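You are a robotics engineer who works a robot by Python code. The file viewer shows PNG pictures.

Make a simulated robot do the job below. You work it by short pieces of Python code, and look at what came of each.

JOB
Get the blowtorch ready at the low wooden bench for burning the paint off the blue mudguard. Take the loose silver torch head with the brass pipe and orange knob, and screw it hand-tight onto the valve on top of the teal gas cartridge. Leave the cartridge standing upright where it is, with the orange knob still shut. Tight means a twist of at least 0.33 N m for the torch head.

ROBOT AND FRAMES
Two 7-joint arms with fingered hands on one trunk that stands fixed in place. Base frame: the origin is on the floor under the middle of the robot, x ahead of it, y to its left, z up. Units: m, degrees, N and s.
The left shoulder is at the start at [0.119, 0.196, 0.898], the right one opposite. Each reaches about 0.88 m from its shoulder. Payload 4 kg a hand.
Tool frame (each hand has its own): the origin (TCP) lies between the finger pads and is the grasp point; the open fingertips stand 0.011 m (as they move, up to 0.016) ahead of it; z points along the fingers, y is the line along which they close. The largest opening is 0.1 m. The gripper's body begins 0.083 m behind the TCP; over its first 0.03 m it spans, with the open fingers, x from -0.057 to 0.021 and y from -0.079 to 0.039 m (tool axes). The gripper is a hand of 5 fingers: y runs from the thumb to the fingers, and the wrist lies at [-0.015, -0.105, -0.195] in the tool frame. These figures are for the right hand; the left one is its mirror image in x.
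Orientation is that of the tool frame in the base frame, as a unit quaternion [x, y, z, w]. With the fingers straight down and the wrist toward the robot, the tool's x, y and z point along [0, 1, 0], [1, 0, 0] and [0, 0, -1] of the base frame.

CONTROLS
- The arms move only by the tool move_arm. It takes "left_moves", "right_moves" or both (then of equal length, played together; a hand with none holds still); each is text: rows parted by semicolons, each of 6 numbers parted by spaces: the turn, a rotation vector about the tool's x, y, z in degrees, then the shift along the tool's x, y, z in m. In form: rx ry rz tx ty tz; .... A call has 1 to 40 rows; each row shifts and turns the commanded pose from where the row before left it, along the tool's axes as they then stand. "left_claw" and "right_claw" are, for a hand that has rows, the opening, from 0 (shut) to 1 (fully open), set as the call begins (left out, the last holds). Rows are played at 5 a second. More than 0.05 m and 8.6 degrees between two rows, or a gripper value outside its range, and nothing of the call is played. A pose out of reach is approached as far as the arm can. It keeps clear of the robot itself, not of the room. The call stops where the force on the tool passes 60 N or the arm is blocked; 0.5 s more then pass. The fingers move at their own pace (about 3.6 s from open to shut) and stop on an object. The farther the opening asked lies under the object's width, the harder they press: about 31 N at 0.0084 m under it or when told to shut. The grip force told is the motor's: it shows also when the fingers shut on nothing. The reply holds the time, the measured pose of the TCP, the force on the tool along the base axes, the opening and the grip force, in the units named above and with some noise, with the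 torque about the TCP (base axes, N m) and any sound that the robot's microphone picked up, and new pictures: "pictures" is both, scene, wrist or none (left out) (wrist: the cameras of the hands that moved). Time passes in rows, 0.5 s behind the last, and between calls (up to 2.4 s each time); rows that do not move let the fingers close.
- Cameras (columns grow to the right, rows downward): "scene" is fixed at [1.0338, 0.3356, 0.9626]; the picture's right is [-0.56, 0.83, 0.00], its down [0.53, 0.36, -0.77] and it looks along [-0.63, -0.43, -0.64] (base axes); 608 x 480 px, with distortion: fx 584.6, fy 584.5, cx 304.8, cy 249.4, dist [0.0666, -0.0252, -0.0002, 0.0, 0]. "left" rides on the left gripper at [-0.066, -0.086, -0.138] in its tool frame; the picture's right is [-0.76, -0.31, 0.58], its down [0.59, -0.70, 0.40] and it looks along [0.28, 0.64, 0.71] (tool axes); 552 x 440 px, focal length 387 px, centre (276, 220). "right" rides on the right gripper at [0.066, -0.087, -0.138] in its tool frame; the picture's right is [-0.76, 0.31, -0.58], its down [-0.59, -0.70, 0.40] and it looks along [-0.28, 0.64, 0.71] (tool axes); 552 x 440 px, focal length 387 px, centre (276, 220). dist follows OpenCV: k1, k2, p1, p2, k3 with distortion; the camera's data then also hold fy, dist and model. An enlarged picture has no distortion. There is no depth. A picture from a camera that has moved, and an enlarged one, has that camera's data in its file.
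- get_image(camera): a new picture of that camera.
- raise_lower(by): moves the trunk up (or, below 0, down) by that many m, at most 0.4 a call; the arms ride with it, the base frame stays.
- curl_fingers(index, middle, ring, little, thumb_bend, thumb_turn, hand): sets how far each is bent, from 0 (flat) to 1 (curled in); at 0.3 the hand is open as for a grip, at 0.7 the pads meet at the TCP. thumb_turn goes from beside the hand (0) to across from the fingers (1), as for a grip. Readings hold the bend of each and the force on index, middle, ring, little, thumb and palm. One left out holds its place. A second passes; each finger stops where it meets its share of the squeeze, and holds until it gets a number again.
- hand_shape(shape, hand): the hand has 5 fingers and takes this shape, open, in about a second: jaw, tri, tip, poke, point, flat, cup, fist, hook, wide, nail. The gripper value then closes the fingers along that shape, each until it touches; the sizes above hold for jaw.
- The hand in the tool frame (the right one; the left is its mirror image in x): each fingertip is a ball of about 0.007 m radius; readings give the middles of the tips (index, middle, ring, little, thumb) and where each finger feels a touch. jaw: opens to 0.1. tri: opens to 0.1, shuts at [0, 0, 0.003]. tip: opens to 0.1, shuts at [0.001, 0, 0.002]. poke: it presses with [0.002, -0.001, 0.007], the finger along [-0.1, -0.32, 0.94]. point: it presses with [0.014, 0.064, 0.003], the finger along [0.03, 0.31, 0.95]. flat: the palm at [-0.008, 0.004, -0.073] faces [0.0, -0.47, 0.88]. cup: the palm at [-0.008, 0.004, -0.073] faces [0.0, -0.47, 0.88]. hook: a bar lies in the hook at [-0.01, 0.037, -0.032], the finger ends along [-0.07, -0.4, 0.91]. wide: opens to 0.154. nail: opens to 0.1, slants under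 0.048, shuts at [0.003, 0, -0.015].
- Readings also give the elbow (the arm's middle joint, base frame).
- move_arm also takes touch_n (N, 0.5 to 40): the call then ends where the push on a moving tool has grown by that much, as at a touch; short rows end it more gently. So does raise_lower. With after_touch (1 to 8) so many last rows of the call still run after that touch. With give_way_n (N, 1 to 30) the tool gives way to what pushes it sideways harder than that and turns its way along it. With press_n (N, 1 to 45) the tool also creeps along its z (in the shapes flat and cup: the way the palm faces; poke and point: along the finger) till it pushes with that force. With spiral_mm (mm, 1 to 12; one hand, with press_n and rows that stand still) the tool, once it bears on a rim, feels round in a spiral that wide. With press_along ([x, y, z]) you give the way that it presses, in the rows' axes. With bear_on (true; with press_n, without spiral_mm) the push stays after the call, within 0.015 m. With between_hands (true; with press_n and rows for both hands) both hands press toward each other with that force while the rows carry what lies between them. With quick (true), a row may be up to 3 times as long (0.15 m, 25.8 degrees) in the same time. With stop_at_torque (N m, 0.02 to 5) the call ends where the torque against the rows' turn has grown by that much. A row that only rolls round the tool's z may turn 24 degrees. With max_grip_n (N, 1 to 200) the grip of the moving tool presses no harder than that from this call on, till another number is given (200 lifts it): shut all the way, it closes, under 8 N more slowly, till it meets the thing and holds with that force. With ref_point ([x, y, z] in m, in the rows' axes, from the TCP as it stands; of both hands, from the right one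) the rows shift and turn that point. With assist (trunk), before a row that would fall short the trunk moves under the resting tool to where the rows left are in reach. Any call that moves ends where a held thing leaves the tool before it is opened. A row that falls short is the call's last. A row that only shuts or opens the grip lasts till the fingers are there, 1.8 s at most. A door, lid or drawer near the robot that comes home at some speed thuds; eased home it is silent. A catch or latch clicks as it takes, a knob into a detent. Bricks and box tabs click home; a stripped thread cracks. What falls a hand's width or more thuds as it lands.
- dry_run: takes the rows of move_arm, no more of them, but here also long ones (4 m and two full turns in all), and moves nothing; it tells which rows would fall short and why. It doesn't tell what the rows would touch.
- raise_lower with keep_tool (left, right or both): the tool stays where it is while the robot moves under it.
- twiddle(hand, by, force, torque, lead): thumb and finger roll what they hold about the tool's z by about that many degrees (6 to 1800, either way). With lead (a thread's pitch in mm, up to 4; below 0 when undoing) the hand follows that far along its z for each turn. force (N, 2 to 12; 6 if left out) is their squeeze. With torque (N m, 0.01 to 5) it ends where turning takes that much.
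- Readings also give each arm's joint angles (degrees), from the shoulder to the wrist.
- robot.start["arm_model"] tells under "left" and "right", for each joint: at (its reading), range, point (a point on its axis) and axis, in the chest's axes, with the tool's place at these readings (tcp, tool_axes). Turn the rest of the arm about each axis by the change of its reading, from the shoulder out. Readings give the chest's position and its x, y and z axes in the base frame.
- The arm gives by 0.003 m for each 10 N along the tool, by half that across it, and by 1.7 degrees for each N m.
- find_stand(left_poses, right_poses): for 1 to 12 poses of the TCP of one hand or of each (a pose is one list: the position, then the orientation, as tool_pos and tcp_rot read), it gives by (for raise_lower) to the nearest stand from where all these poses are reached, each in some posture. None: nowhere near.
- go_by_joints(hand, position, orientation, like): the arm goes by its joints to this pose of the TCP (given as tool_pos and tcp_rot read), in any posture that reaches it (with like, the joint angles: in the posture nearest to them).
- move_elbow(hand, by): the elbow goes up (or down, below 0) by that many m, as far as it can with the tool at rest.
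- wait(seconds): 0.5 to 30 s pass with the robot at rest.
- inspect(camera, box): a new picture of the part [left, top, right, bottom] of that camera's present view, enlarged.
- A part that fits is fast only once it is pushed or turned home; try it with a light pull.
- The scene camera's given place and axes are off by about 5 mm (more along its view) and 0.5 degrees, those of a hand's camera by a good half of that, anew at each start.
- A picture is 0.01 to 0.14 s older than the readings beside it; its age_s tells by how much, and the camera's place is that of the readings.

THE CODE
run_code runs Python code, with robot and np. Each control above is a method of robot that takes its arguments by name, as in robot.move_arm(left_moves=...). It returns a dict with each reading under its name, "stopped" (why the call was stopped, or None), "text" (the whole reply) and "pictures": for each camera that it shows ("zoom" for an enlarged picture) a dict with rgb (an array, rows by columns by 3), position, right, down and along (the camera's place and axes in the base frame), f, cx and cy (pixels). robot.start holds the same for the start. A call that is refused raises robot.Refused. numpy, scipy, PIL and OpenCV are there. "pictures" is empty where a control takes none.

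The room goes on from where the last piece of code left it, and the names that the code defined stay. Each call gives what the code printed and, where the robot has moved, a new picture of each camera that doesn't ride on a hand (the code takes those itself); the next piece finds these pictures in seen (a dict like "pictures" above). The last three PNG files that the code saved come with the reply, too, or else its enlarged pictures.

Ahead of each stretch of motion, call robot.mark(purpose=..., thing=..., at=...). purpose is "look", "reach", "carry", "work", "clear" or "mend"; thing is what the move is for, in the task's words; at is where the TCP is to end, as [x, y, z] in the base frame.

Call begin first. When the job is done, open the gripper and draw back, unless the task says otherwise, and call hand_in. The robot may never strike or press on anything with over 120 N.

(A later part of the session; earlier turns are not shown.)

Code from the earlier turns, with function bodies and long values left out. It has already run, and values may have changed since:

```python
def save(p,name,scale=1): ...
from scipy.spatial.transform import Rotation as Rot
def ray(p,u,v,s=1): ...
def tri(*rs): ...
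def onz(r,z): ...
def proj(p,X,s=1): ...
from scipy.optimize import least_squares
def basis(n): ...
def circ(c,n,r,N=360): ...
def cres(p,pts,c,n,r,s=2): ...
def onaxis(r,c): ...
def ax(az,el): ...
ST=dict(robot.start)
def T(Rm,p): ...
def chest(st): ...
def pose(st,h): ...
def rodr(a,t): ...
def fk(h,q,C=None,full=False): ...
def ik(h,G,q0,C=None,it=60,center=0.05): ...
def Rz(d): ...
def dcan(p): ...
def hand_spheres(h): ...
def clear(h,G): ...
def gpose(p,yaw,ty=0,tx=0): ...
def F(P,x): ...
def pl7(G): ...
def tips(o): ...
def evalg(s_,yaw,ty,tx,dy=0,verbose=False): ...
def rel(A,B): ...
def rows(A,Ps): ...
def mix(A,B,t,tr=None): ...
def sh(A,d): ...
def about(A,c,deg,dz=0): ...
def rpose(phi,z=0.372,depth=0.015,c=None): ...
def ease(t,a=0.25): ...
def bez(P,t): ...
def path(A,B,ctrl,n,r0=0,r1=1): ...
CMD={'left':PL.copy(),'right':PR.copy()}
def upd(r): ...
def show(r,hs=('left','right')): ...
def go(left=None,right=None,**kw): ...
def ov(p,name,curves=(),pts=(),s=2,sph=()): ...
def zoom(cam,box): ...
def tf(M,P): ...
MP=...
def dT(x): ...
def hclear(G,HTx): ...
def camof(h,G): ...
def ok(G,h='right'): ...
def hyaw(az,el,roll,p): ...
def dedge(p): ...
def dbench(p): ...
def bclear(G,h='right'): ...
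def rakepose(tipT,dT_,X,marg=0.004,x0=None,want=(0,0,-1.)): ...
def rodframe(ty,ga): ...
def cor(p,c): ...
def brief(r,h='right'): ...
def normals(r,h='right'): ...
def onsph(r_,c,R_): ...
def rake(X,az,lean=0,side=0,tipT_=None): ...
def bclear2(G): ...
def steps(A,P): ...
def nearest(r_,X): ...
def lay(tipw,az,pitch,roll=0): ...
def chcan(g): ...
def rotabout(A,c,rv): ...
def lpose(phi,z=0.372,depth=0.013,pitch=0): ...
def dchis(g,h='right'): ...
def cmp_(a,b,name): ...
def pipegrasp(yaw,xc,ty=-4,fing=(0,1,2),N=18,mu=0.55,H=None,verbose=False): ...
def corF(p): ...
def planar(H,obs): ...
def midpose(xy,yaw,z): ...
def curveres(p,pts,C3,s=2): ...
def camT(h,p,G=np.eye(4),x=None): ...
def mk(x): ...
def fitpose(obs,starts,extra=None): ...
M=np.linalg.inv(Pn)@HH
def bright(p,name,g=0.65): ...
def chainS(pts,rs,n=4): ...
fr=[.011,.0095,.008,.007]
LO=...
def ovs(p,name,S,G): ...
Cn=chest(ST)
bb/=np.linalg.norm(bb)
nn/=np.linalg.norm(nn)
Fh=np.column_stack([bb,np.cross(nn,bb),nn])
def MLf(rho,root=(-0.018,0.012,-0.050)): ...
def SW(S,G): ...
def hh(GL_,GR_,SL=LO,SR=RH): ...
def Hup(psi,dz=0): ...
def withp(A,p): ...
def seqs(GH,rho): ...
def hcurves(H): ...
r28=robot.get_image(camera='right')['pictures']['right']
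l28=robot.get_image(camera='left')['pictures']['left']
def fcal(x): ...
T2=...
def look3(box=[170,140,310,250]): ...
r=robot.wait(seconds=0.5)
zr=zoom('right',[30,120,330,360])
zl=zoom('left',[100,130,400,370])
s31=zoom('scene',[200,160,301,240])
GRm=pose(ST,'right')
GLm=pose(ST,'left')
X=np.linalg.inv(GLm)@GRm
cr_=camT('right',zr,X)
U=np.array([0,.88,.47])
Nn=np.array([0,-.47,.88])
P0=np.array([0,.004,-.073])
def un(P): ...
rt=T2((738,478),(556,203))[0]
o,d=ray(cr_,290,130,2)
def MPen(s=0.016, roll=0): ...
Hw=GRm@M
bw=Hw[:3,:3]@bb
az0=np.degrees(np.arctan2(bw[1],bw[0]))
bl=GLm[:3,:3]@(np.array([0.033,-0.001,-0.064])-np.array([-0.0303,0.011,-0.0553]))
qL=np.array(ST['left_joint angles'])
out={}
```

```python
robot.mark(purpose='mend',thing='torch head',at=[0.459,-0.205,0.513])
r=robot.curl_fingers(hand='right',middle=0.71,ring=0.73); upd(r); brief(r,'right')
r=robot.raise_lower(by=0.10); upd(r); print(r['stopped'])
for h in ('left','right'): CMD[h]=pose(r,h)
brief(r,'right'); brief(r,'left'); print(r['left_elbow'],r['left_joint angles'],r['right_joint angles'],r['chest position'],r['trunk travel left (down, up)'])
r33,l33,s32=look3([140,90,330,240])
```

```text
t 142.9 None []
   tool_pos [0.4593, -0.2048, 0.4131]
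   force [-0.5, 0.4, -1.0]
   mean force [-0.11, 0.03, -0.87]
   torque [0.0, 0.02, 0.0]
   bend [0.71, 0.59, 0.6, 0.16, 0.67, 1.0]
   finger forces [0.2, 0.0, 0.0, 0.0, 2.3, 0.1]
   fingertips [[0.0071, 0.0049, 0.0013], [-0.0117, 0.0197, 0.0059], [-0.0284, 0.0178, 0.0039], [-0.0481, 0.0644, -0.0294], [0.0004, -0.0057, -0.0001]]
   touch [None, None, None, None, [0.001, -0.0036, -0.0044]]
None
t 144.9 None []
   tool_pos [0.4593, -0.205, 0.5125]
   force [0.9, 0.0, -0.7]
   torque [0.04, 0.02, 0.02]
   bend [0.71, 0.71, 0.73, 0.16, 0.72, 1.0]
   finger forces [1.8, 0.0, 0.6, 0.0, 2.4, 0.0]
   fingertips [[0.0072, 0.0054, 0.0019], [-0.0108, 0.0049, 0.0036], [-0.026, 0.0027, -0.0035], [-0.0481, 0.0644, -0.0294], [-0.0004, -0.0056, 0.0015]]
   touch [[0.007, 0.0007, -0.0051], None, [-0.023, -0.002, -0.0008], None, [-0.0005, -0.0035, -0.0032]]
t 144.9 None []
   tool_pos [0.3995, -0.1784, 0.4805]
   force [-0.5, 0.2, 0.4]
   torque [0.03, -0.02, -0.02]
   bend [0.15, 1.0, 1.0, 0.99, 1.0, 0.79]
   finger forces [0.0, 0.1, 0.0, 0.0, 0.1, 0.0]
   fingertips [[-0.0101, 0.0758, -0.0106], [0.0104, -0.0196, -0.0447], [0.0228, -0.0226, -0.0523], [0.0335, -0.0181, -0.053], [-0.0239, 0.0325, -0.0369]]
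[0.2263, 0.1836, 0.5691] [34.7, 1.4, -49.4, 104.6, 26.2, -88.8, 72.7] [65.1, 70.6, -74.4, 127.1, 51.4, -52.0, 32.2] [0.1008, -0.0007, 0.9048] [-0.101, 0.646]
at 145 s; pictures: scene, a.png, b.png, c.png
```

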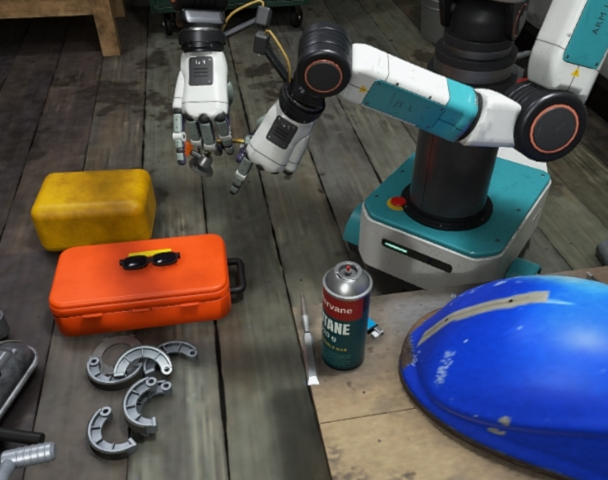

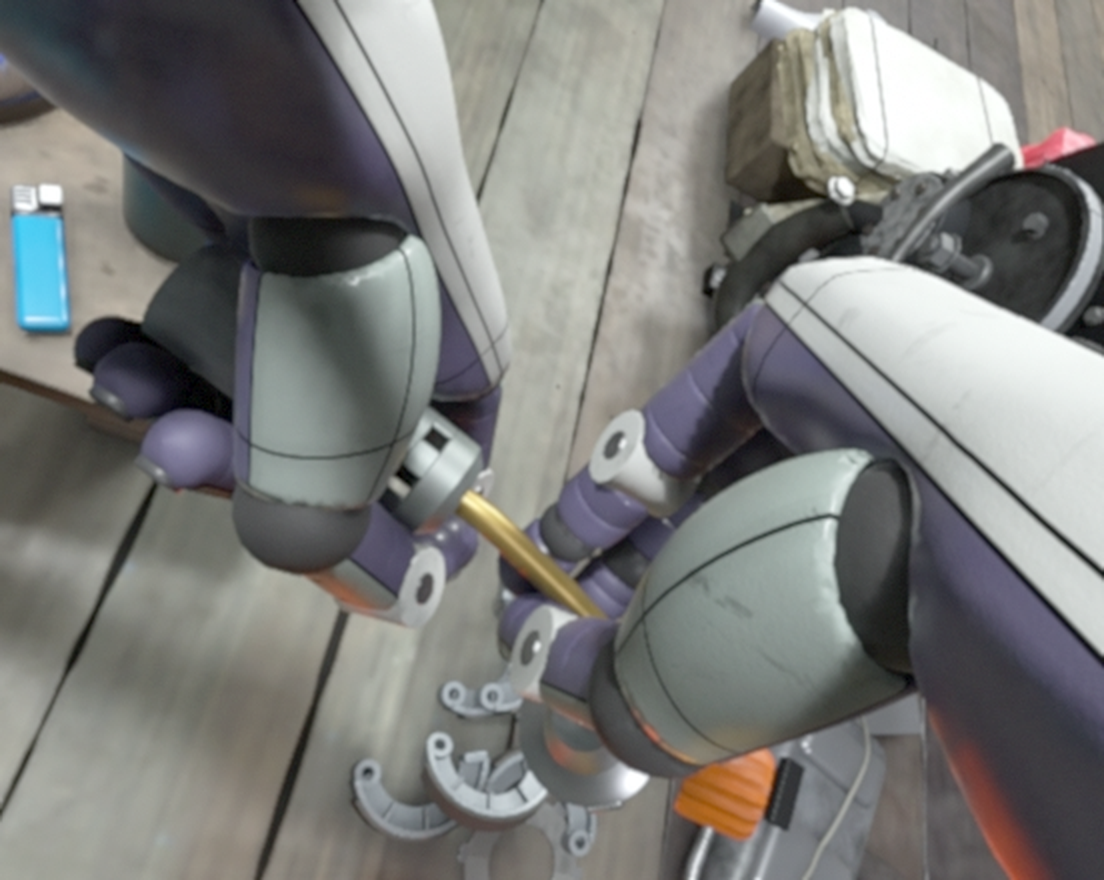

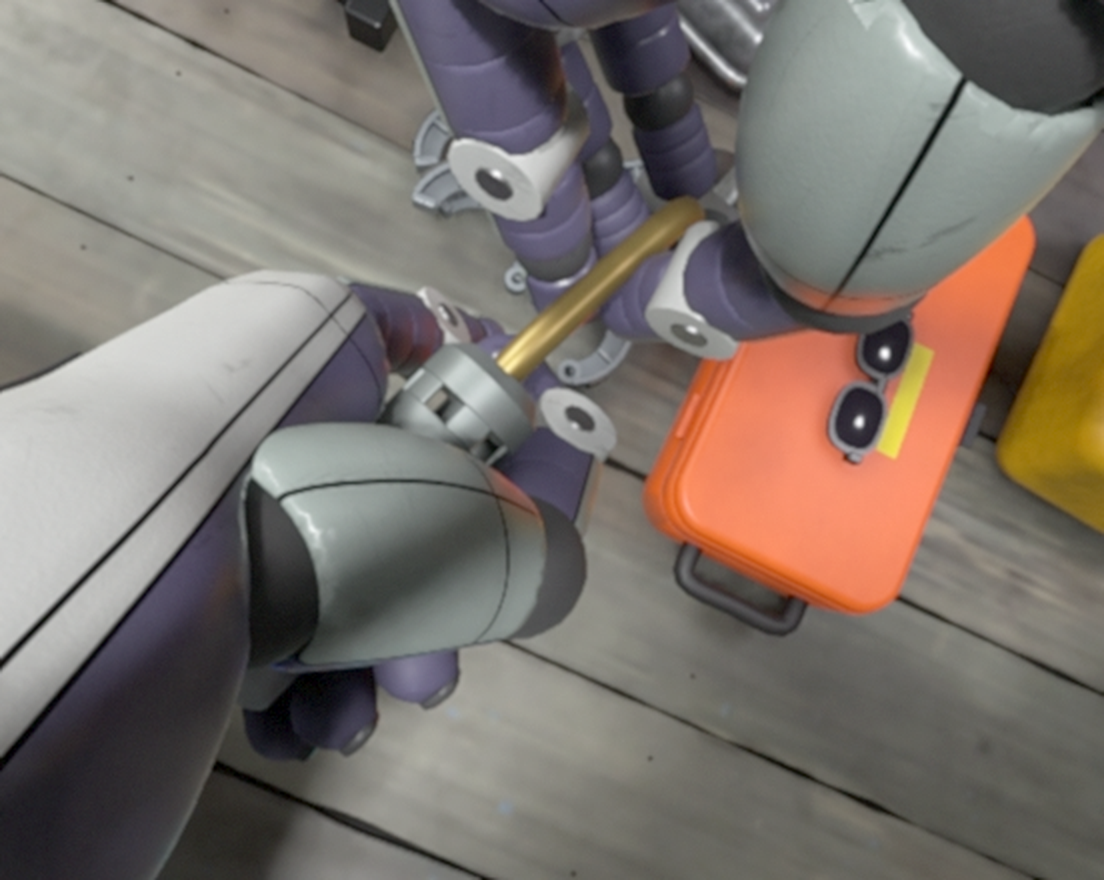

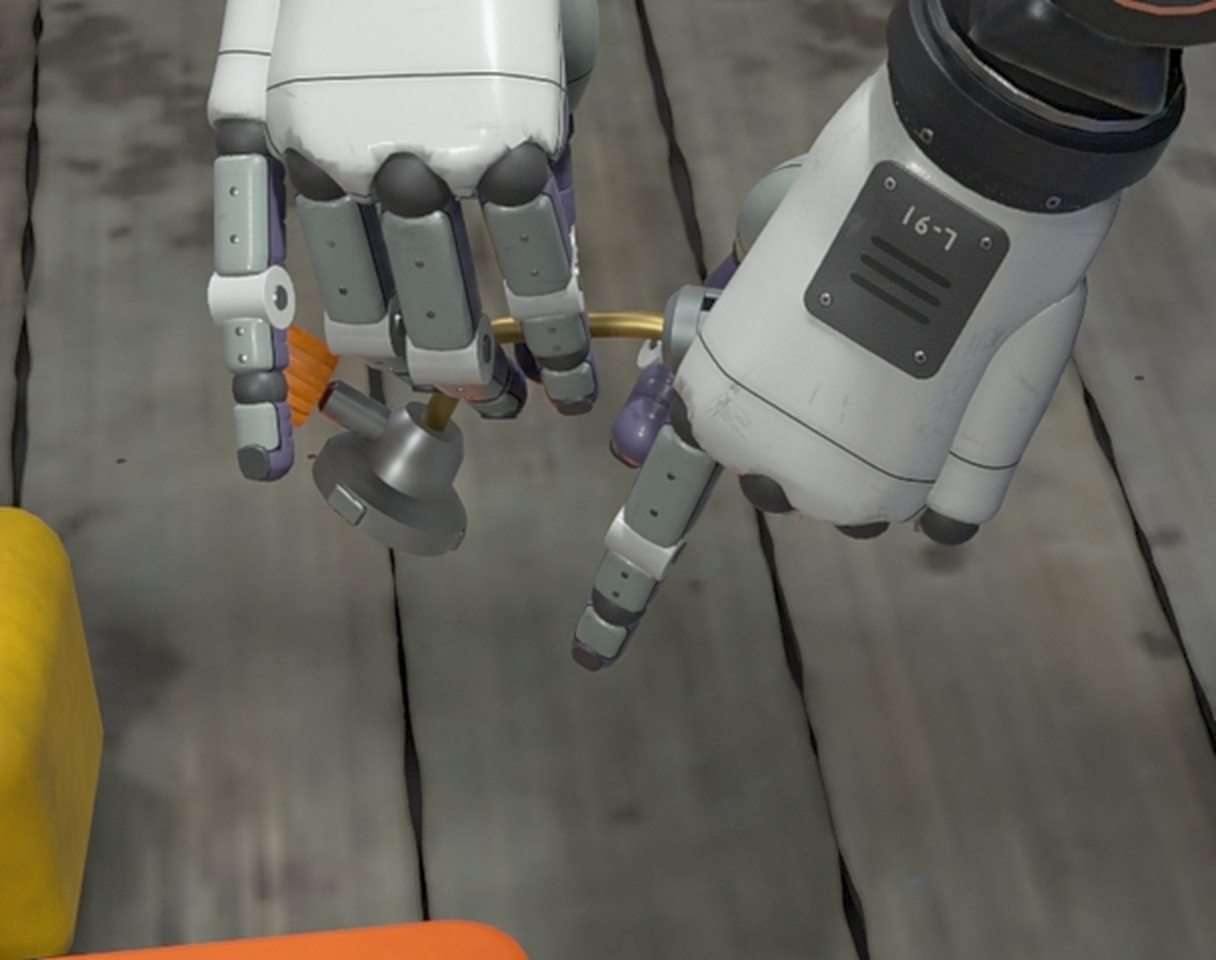

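```python
Cn=chest(ST)
GRm=pose(ST,'right'); GLm=pose(ST,'left'); X=np.linalg.inv(GLm)@GRm
cl_=camT('left',l33); cr_=camT('right',r33,X)
rt=T2((462,505),(507,375))[0]; o,d=ray(cr_,205,305,2)
fe=min([o+s_*d for s_ in np.arange(0.16,0.21,0.001)],key=lambda P:abs(np.linalg.norm(P-rt)-0.065))
bd_=GLm[:3,:3]@(fe-rt); bd_/=np.linalg.norm(bd_); print(un(rt),un(fe),bd_)
B=sh(CMD['left'],0.11*bd_); PL=path(CMD['left'],B,[],11)
sa,ra=SW(LO,B); print(B[:3,3],min(dcan(c)-r_ for c,r_ in zip(sa,ra)))
print(robot.dry_run(left_moves=rows(CMD['left'],PL))['text'].split('\n')[0])
robot.mark(purpose='mend',thing='torch head',at=[float(x) for x in B[:3,3]])
r=go(left=PL,pictures='none'); print(r['stopped']); brief(r,'right')
r34,l34,s33=look3([140,90,330,240])
```

```text
[-0.0307  0.015   0.0134] [ 0.0305 -0.0064  0.0125] [-0.3956  0.9068 -0.1455]
[ 0.356  -0.0786  0.4645] 0.09399163202506591
every row is in reach
None
t 148.0 None []
   tool_pos [0.4594, -0.2051, 0.5129]
   force [1.0, -0.6, -1.1]
   torque [0.01, -0.02, -0.01]
   bend [0.71, 0.71, 0.73, 0.16, 0.71, 1.0]
   finger forces [1.6, 0.1, 0.6, 0.1, 2.5, 0.1]
   fingertips [[0.0071, 0.0045, 0.001], [-0.0108, 0.0049, 0.0036], [-0.026, 0.0027, -0.0035], [-0.0481, 0.0644, -0.0294], [-0.0009, -0.0073, 0.0015]]
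   touch [[0.0063, 0.0011, -0.0046], None, [-0.0222, -0.0016, -0.0009], None, [0.0007, -0.0036, -0.0045]]
at 148 s; pictures: scene, a.png, b.png, c.png
```

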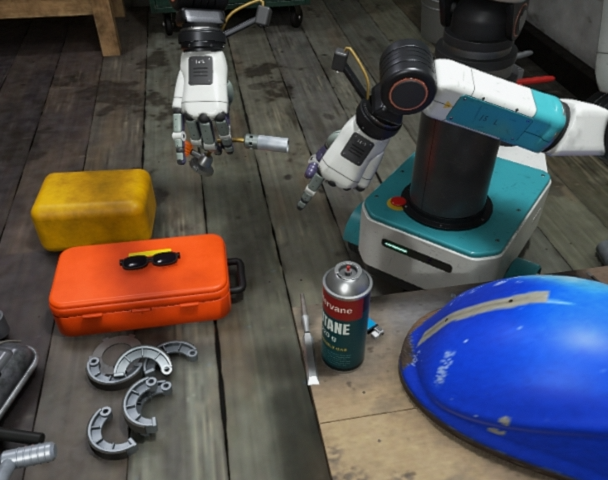

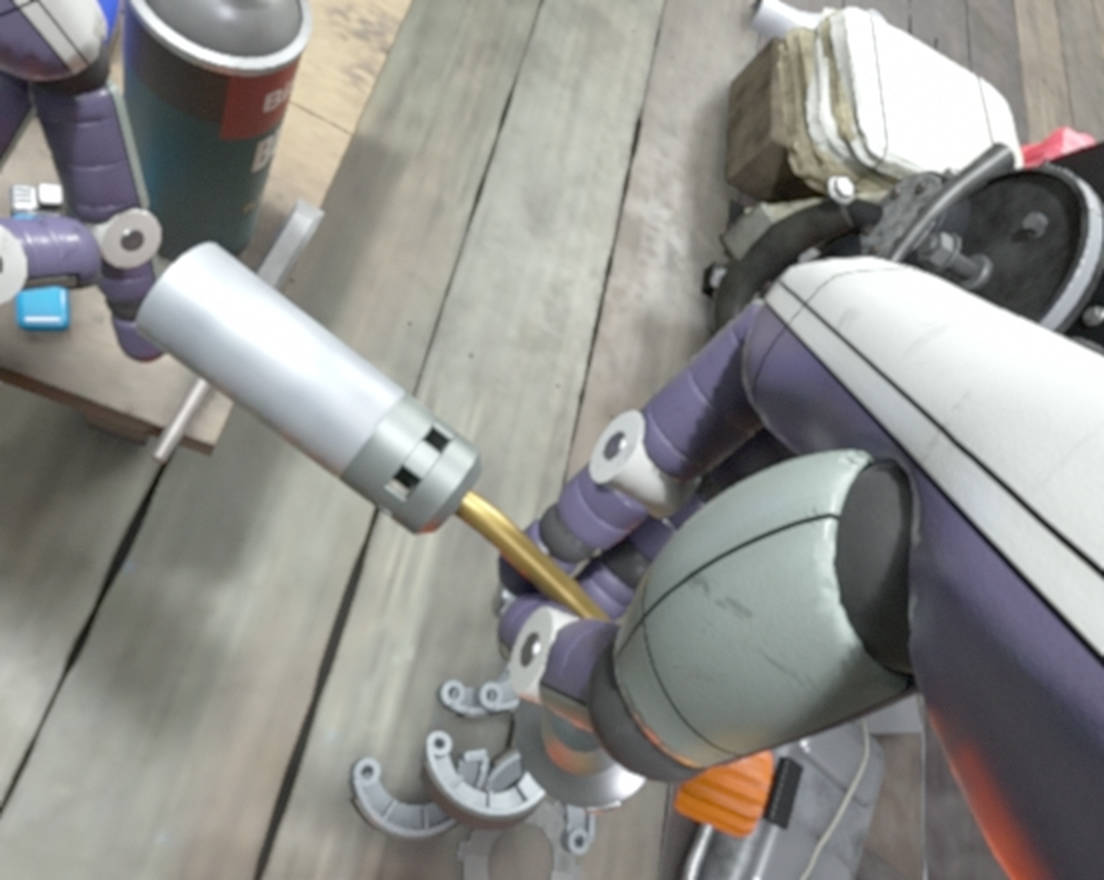

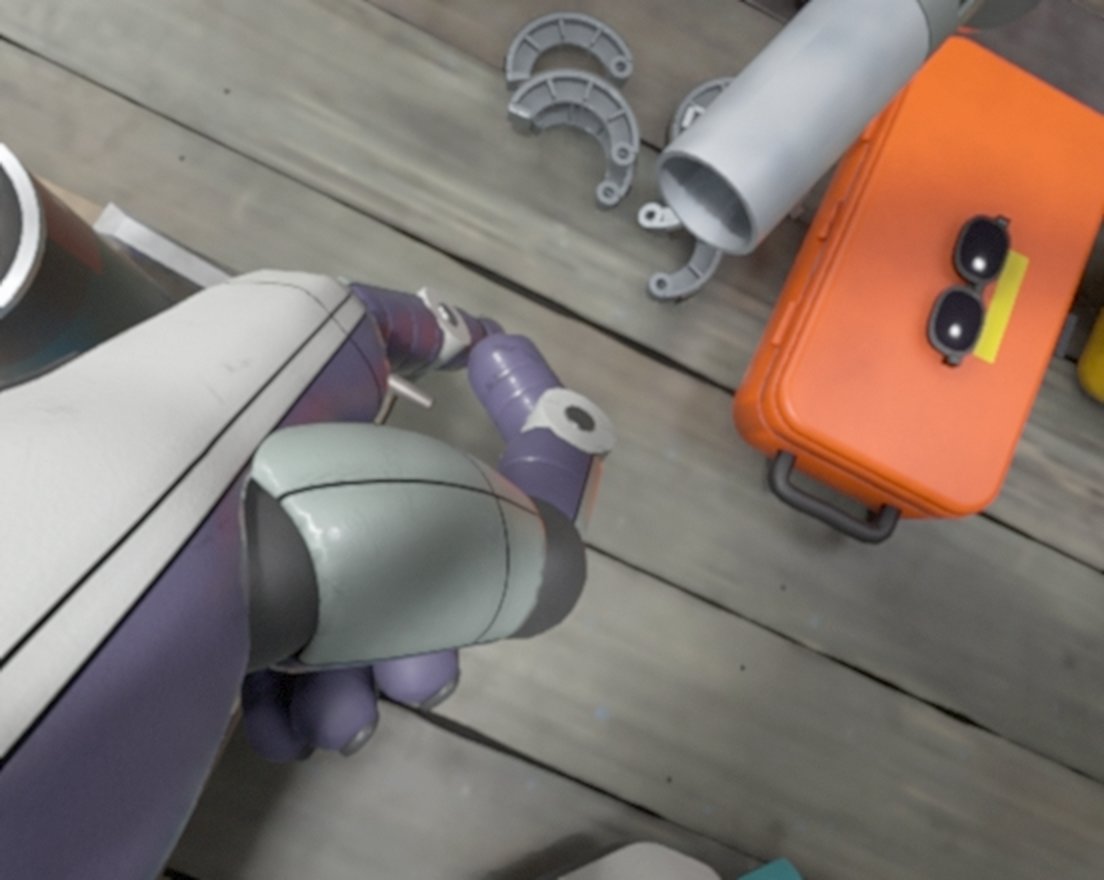

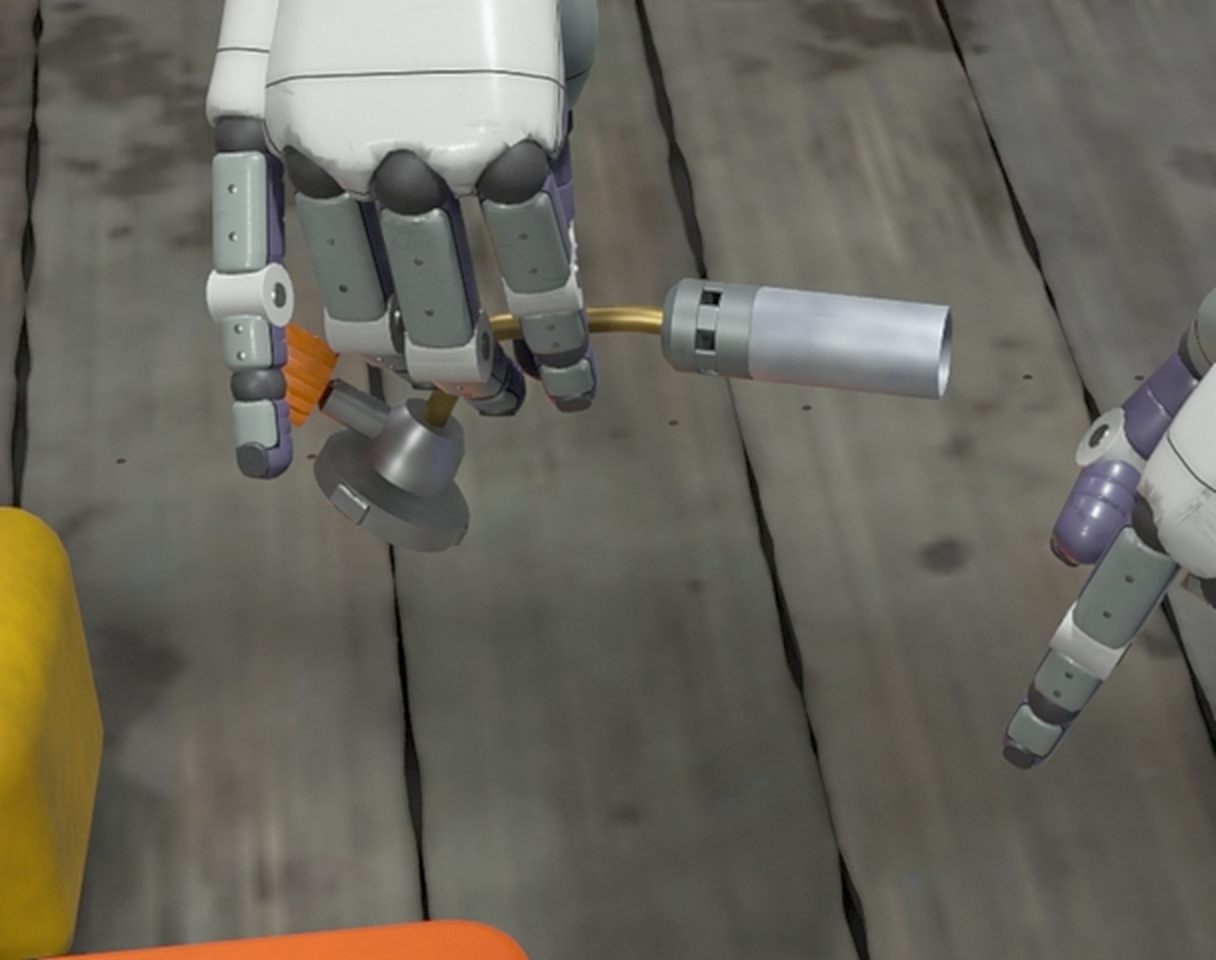

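```python
r=robot.hand_shape(shape='hook',hand='left'); upd(r); brief(r,'left')
B=sh(CMD['left'],0.015*bd_+np.array([0,0,0.01])); PL=path(CMD['left'],B,[],6)+[B]*8
r=go(left=PL,left_claw=0.0,pictures='none'); print(r['stopped']); brief(r,'left'); print(r['left_opening'],r['left_grip_force'])
for t in r['left_fingertips']: print(un(np.array(t)))
r35,l35,s34=look3([170,70,410,260])
```

```text
t 149.6 None []
   tool_pos [0.3555, -0.0814, 0.4671]
   force [-0.4, -0.1, -0.6]
   torque [0.02, -0.01, 0.03]
   bend [0.47, 0.39, 0.42, 0.53, 0.7, 0.16]
   finger forces [0.1, 0.1, 0.0, 0.0, 0.0, 0.0]
   fingertips [[-0.0095, 0.0421, -0.0089], [0.01, 0.0469, -0.0023], [0.0293, 0.0442, -0.0069], [0.0473, 0.0346, -0.0216], [-0.0465, 0.0498, -0.0406]]
None
t 152.9 None []
   tool_pos [0.3495, -0.0669, 0.4736]
   force [0.1, -1.0, -0.6]
   mean force [0.03, -0.03, -0.16]
   torque [-0.05, -0.02, -0.01]
   bend [1.0, 1.0, 0.98, 0.98, 0.78, 0.13]
   finger forces [0.0, 0.1, 0.1, 0.0, 0.0, 0.0]
   fingertips [[-0.0061, -0.0151, -0.0521], [0.0097, -0.015, -0.0486], [0.0253, -0.0157, -0.0497], [0.0415, -0.0135, -0.0538], [-0.039, 0.0523, -0.0422]]
0.0 30.7
[-0.0061 -0.007   0.0274]
[ 0.0097 -0.0053  0.0304]
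[ 0.0253 -0.0064  0.0298]
[ 0.0415 -0.0064  0.0251]
[-0.039   0.057   0.0044]
at 153 s; pictures: scene, a.png, b.png, c.png
```

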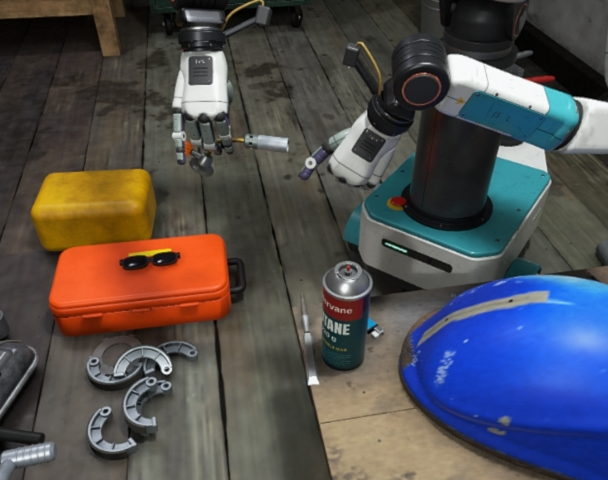

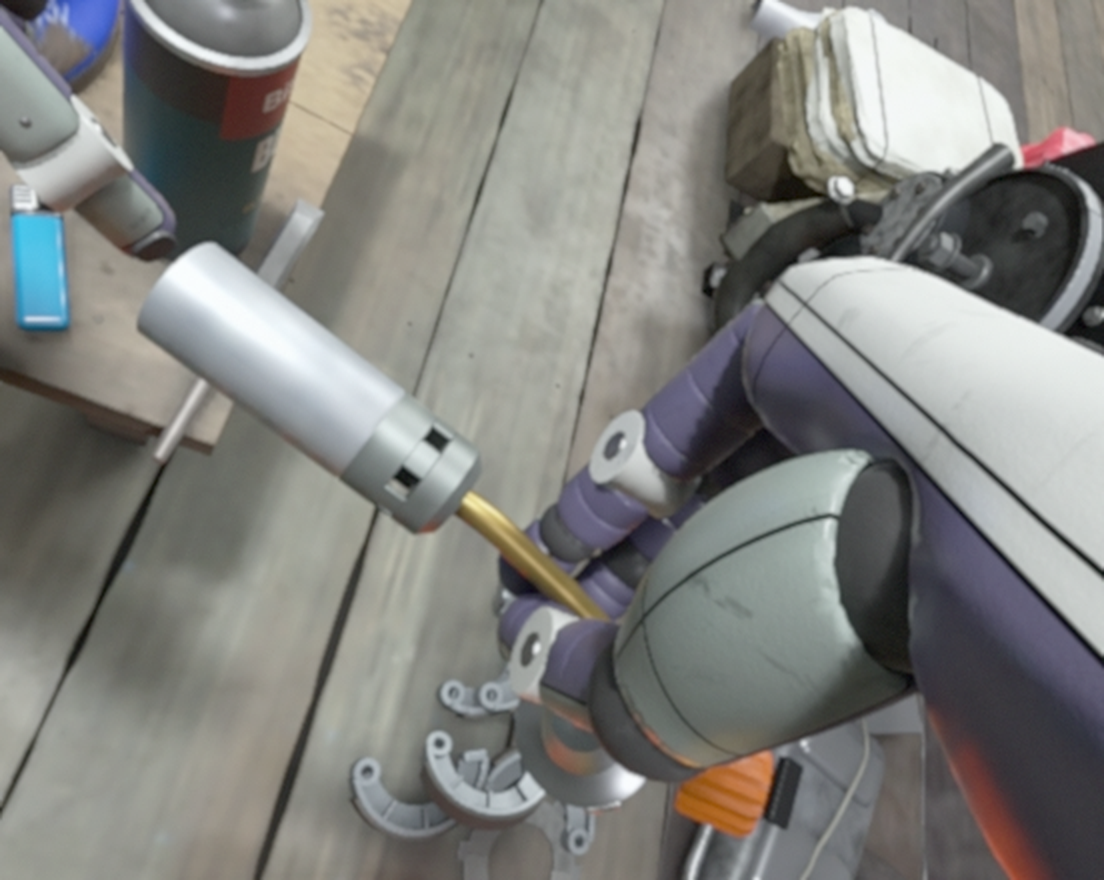

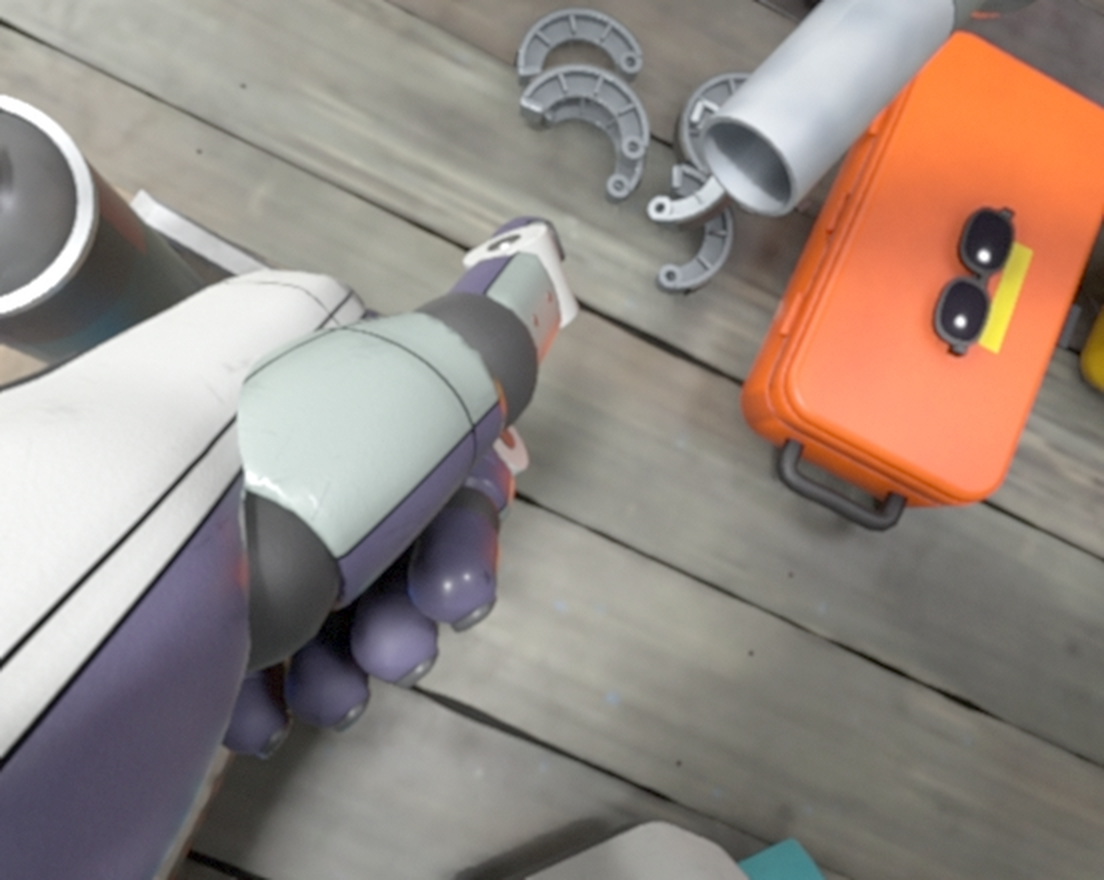

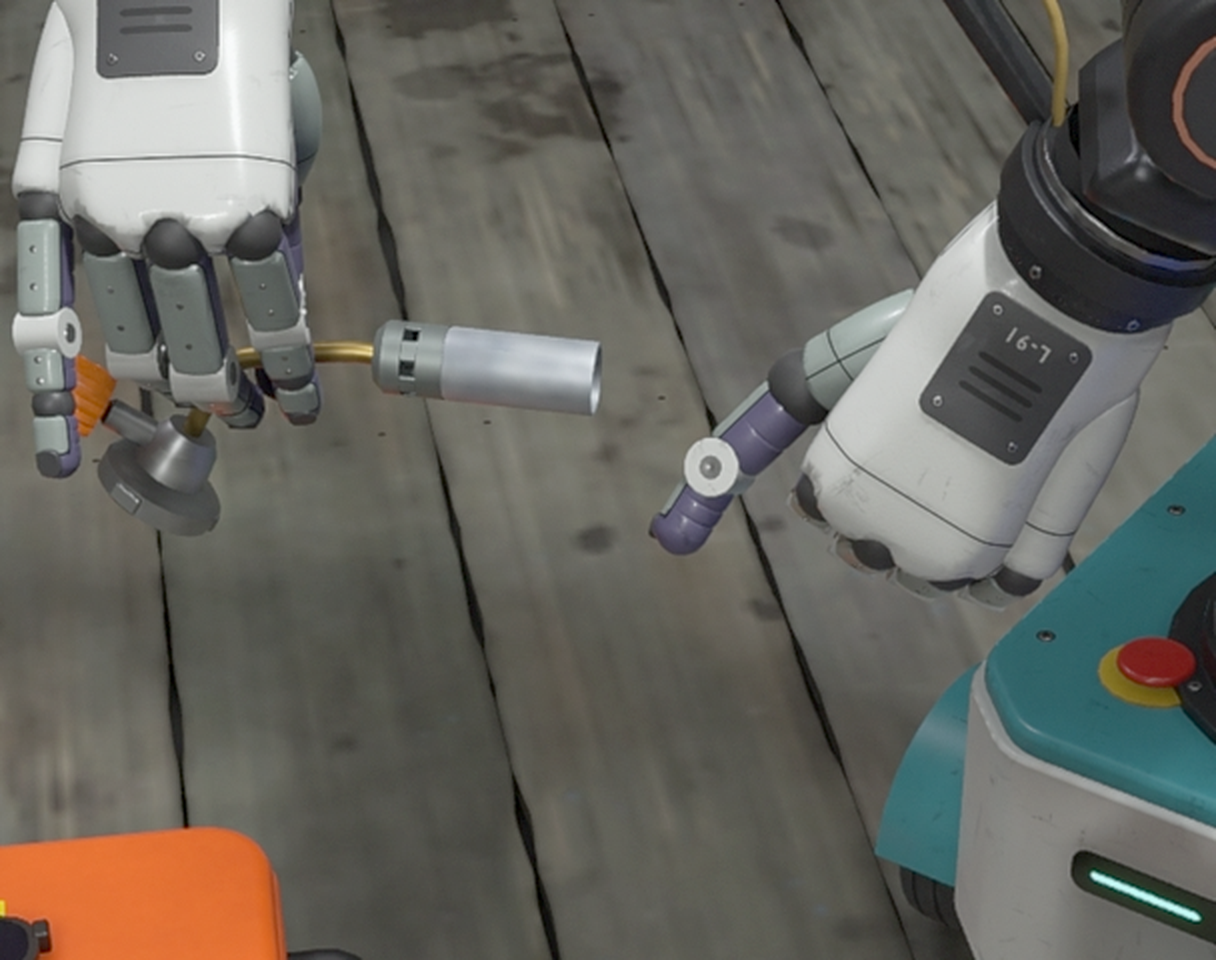

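```python
GRm=pose(ST,'right'); GLm=pose(ST,'left'); GLi=np.linalg.inv(GLm)
cR=camT('right',r35,GRm); cL=camT('left',l35,GLm); cS=cor(s34,'scene'); cS2=cor(s33,'scene')
tipW,e=tri([ray(cR,180,288,2),ray(cL,748,165,2)]); print('tip RL',tipW,e, tri([ray(cR,180,288,2),ray(cL,748,165,2),ray(cS2,944,352,2)]), proj(cS2,tipW,2), proj(s33,tipW,2))
thW=np.ravel(tf(GLm,np.array(ST['left_fingertips'][4]))); print('thumb tip in scene',proj(cS,thW,2),proj(s34,thW,2),'seen (681,527)')
print('root',tri([ray(cR,460,499,2),ray(cS2,665,321,2)]))
for nm,a,b in (('IP',(503,243),(710,467)),('MCP',(478,358),(803,385))):
    P,e=tri([ray(cL,*a,2),ray(cS,*b,2)]); print(nm,un(np.ravel(tf(GLi,P))),e)
zl=zoom('left',[90,90,340,290]); bright(zl,'a.png',0.6)
zs=zoom('scene',[165,120,266,200]); bright(zs,'b.png',0.6)
zr=zoom('right',[240,300,416,440]); bright(zr,'c.png',0.6)
```

```text
Traceback (most recent call last):
  File "code103", line 4, in <module>
    tipW,e=tri([ray(cR,180,288,2),ray(cL,748,165,2)]); print('tip RL',tipW,e, tri([ray(cR,180,288,2),ray(cL,748,165,2),ray(cS2,944,352,2)]), proj(cS2,tipW,2), proj(s33,tipW,2))
           ~~~^^^^^^^^^^^^^^^^^^^^^^^^^^^^^^^^^^^^^^^
  File "code3", line 15, in tri
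    M=np.eye(3)-np.outer(d,d);A+=M;b+=M@o
      ~~~~~~~~~^~~~~~~~~~~~~~
ValueError: operands could not be broadcast together with shapes (3,3) (6,6)
at 153 s; pictures: none, as the robot has not moved
```

```python
tipW,e=tri(ray(cR,180,288,2),ray(cL,748,165,2)); print('tip RL',tipW,e, tri(ray(cR,180,288,2),ray(cL,748,165,2),ray(cS2,944,352,2)), proj(cS2,tipW,2), proj(s33,tipW,2))
thW=np.ravel(tf(GLm,np.array(ST['left_fingertips'][4]))); print('thumb tip in scene',proj(cS,thW,2),proj(s34,thW,2),'seen (681,527)')
print('root',tri(ray(cR,460,499,2),ray(cS2,665,321,2)))
for nm,a,b in (('IP',(503,243),(710,467)),('MCP',(478,358),(803,385))):
    P,e=tri(ray(cL,*a,2),ray(cS,*b,2)); print(nm,un(np.ravel(tf(GLi,P))),e)
zl=zoom('left',[90,90,340,290]); bright(zl,'a.png',0.6)
zs=zoom('scene',[165,120,266,200]); bright(zs,'b.png',0.6)
zr=zoom('right',[240,300,416,440]); bright(zr,'c.png',0.6)
```

```text
tip RL [ 0.4152 -0.117   0.5231] [0.0005, 0.0005] (array([ 0.4154, -0.1174,  0.5234]), [0.0007, 0.0006, 0.0008]) [[948.9102 354.2174]] [[947.181  359.9825]]
thumb tip in scene [[683.6044 532.1286]] [[682.2385 536.6825]] seen (681,527)
root (array([ 0.4451, -0.1765,  0.5268]), [0.0003, 0.0003])
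IP [-0.0418  0.0346 -0.0014] [0.0008, 0.0008]
MCP [-0.0322  0.0019  0.0054] [0.0003, 0.0003]
at 153 s; pictures: a.png, b.png, c.png
```

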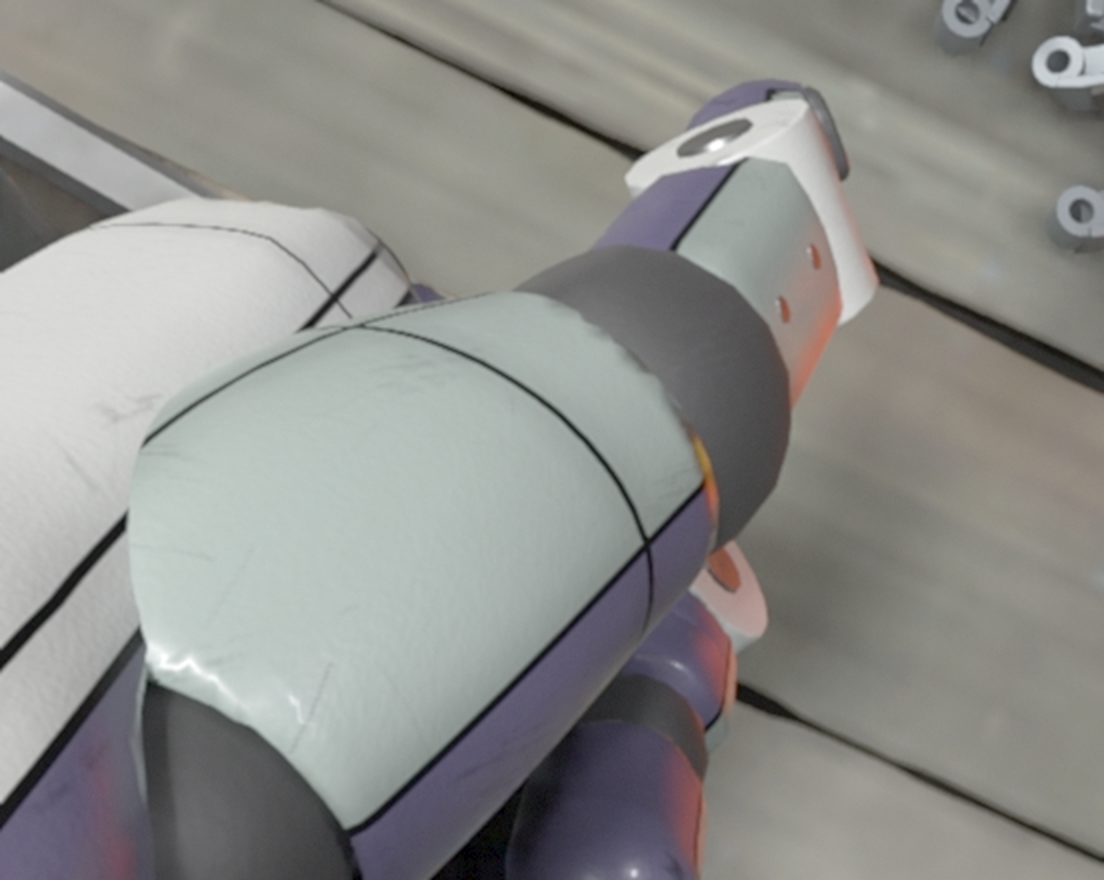

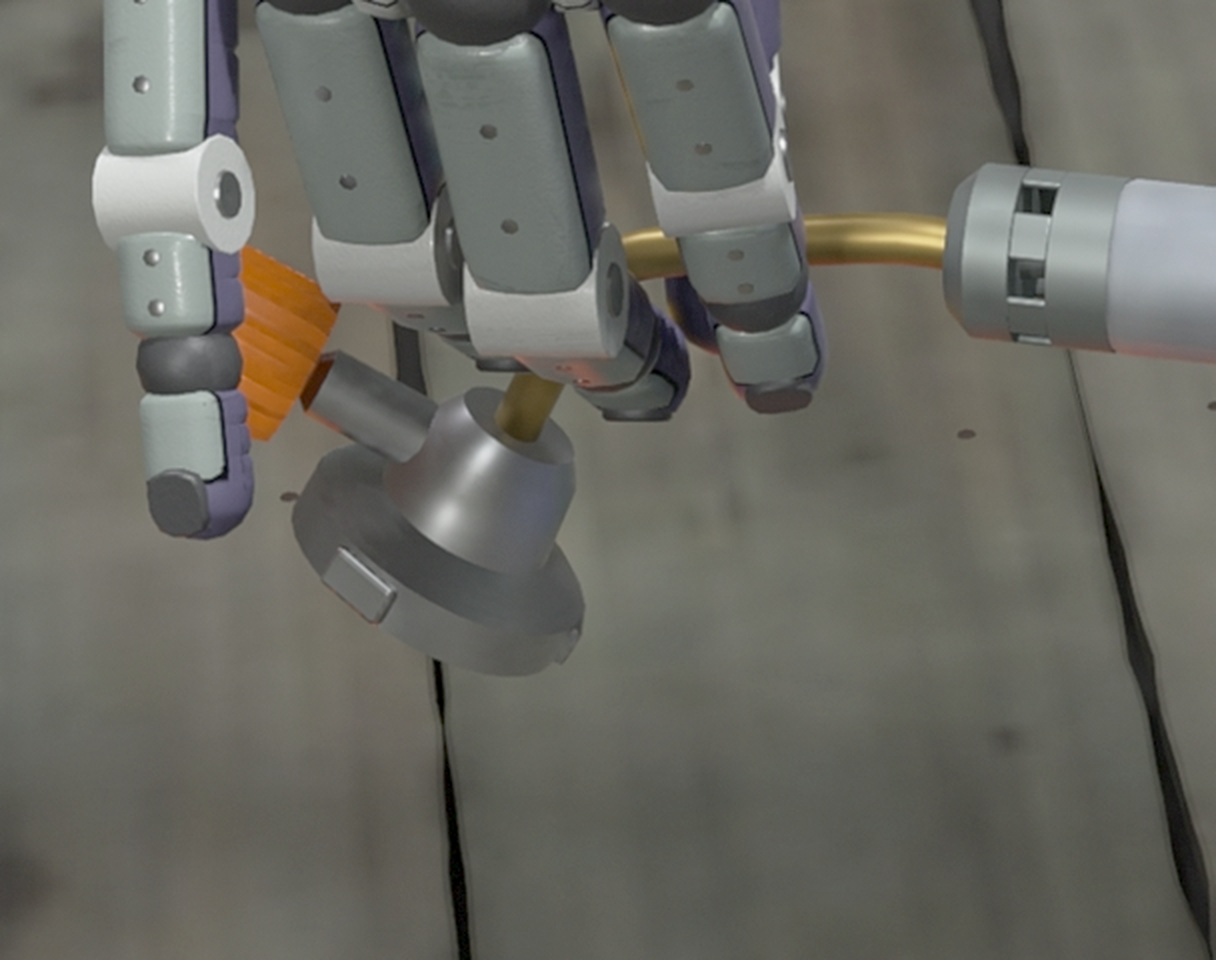

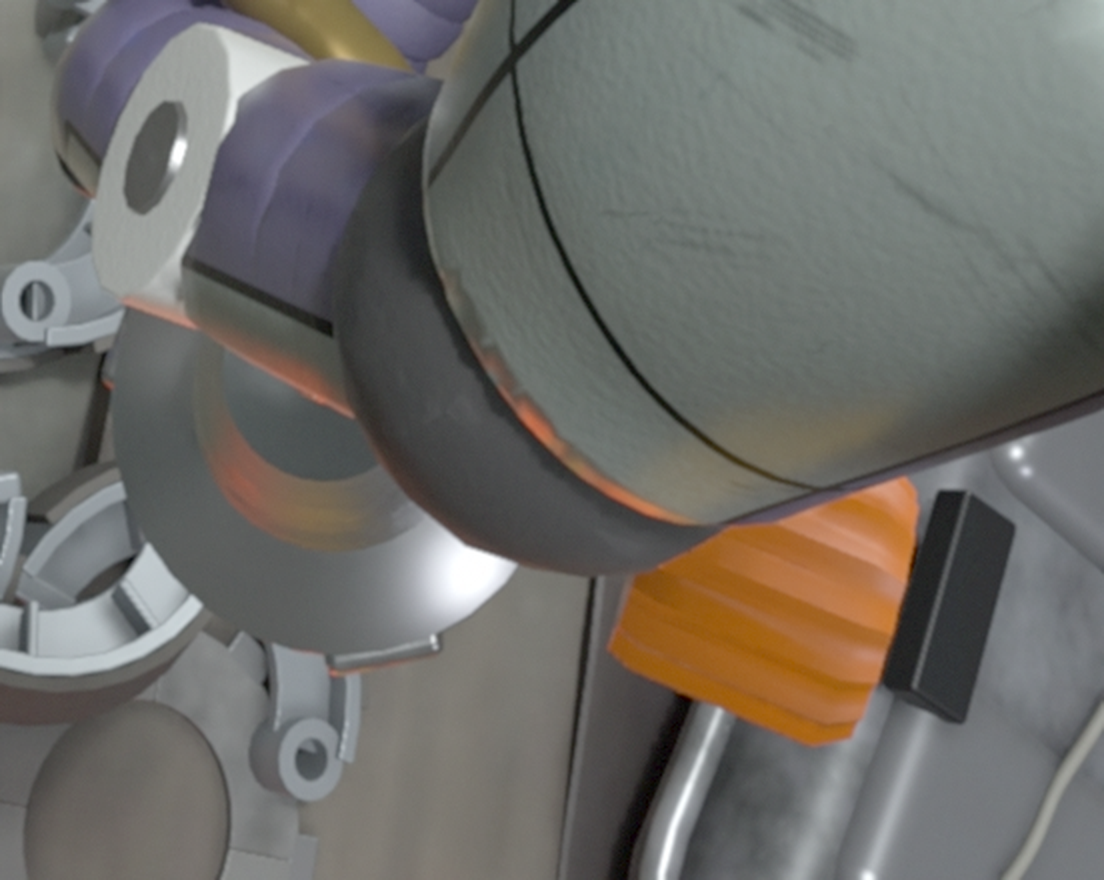

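```python
Xo=np.array([[0.833,0.2894,0.4716,-0.0449],[-0.5059,0.7435,0.4374,0.0203],[-0.224,-0.6029,0.7657,-0.0448],[0,0,0,1]])
a_=camT('right',r28,Xo); b_=camT('left',l28)
print('PIP',un(tri(ray(a_,437,570,2),ray(b_,508,441,2))[0]),'DIP',un(tri(ray(a_,362,565,2),ray(b_,500,540,2))[0]))
cZS=cor(zs,'scene'); cZR=camT('right',zr,GRm)
obs=[(cR,'tip',(180,288),1),(cL,'tip',(748,165),1),(cS2,'tip',(944,352),0.7),(cR,'root',(460,499),1),(cS2,'root',(665,321),0.7),(cZS,'btop',(518,427),0.4),(cZR,'btop',(335,362),0.3),(cZR,'knob',(872,620),0.15)]
def fres(x,H1):
    H=H1@dT(x); return np.concatenate([w*(np.ravel(proj(p_,np.ravel(tf(H,MP[k])),2))[:2]-np.array(q)) for p_,k,q,w in obs])
H1=GRm@M; sol=least_squares(fres,np.zeros(6),args=(H1,)); Hw=H1@dT(sol.x); print(sol.fun.round(1)); M=np.linalg.inv(GRm)@Hw; print(M); print('burner dir',Hw[:3,:3]@bb,'concave',Hw[:3,:3]@nn)
def withrgb(c,p): c=dict(c); c['rgb']=p['rgb']; return c
ov(withrgb(cS2,s33),'a.png',hcurves(Hw)); ov(withrgb(cR,r35),'b.png',hcurves(Hw))
UN=np.column_stack([[1,0,0],U/np.linalg.norm(U),Nn/np.linalg.norm(Nn)])
def fromun(p): return P0+UN@np.array(p,float)
def MHk(phi,al=17.5,root=(-0.038,0.012,0.031),be=0):
    b=UN@np.array([np.cos(np.radians(al)),np.sin(np.radians(be)),-np.sin(np.radians(al))]); b/=np.linalg.norm(b)
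    u=UN[:,1]-b*(b@UN[:,1]); u/=np.linalg.norm(u); n=np.cos(np.radians(phi))*u+np.sin(np.radians(phi))*np.cross(b,u)
    Rm=np.column_stack([b,np.cross(n,b),n])@Fh.T; X=np.eye(4); X[:3,:3]=Rm; X[:3,3]=fromun(root)-Rm@MP['root']; return X
LH=chainS([(-0.012,0.026,-0.068),(-0.011,0.052,-0.052),(-0.010,0.051,-0.028),(-0.0095,0.042,-0.009)],fr)\
  +chainS([(0.009,0.030,-0.066),(0.009,0.062,-0.046),(0.010,0.057,-0.021),(0.010,0.047,-0.002)],fr)\
  +chainS([(0.029,0.028,-0.068),(0.029,0.058,-0.05),(0.029,0.054,-0.026),(0.029,0.044,-0.007)],fr)\
  +chainS([(0.047,0.02,-0.075),(0.047,0.046,-0.06),(0.047,0.043,-0.04),(0.047,0.035,-0.022)],fr)\
  +chainS([fromun((-0.008,-0.028,0.002)),fromun((-0.033,0.002,0.006)),fromun((-0.046,0.034,0.008)),(-0.0465,0.0498,-0.0406)],[.015,.012,.009,.007])\
  +[(c,r_) for _,c,r_ in hand_spheres('left')]
for phi in (-30,-20,-10,0,10,20,60,70,80,90,100):
    G=Hw@np.linalg.inv(MHk(phi,be=-5)); print(phi,hh(G,GRm,LH),tf(G,np.array([0.015,-0.105,-0.195])),np.degrees(Rot.from_matrix(G[:3,:3].T@GLm[:3,:3]).magnitude()).round())
```

```text
PIP [-0.0194  0.0239  0.0257] DIP [-0.011   0.008   0.0343]
[  5.7   1.3   2.3   0.3   1.5   2.   -3.2   0.2   3.6  -1.9  -3.5  -6.    2.2  -0.1 -13.   -9.2]
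[[ 0.79    0.0042  0.6131 -0.0469]
 [ 0.2297 -0.9292 -0.2897  0.0003]
 [ 0.5684  0.3696 -0.735   0.0386]
 [ 0.      0.      0.      1.    ]]
burner dir [-0.4367  0.8972 -0.0652] concave [ 0.2427  0.0476 -0.9689]
-30 (np.float64(0.0087), np.int64(59), np.int64(9), np.float64(0.0401), np.float64(0.0416)) [[ 0.4984 -0.0391  0.6543]] 46.0
-20 (np.float64(0.0076), np.int64(59), np.int64(8), np.float64(0.0388), np.float64(0.0388)) [[ 0.4756 -0.049   0.6711]] 38.0
-10 (np.float64(0.0065), np.int64(60), np.int64(8), np.float64(0.0355), np.float64(0.0355)) [[ 0.4506 -0.0602  0.6834]] 32.0
0 (np.float64(0.0054), np.int64(60), np.int64(8), np.float64(0.0346), np.float64(0.0346)) [[ 0.4243 -0.0725  0.6907]] 27.0
10 (np.float64(0.004), np.int64(60), np.int64(7), np.float64(0.027), np.float64(0.027)) [[ 0.3973 -0.0855  0.6929]] 26.0
20 (np.float64(0.0026), np.int64(60), np.int64(6), np.float64(0.0116), np.float64(0.0116)) [[ 0.3706 -0.0987  0.6899]] 28.0
60 (np.float64(0.0018), np.int64(62), np.int64(3), np.float64(0.0417), np.float64(0.031)) [[ 0.2814 -0.1465  0.6297]] 57.0
70 (np.float64(0.0024), np.int64(63), np.int64(3), np.float64(0.049), np.float64(0.0275)) [[ 0.267  -0.1553  0.605 ]] 66.0
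80 (np.float64(0.0026), np.int64(63), np.int64(2), np.float64(0.0508), np.float64(0.0248)) [[ 0.2567 -0.1623  0.5777]] 75.0
90 (np.float64(0.0032), np.int64(64), np.int64(1), np.float64(0.0504), np.float64(0.0216)) [[ 0.2509 -0.1672  0.5487]] 84.0
100 (np.float64(0.0058), np.int64(64), np.int64(1), np.float64(0.0486), np.float64(0.0176)) [[ 0.2498 -0.1699  0.5188]] 94.0
at 153 s; pictures: a.png, b.png
```

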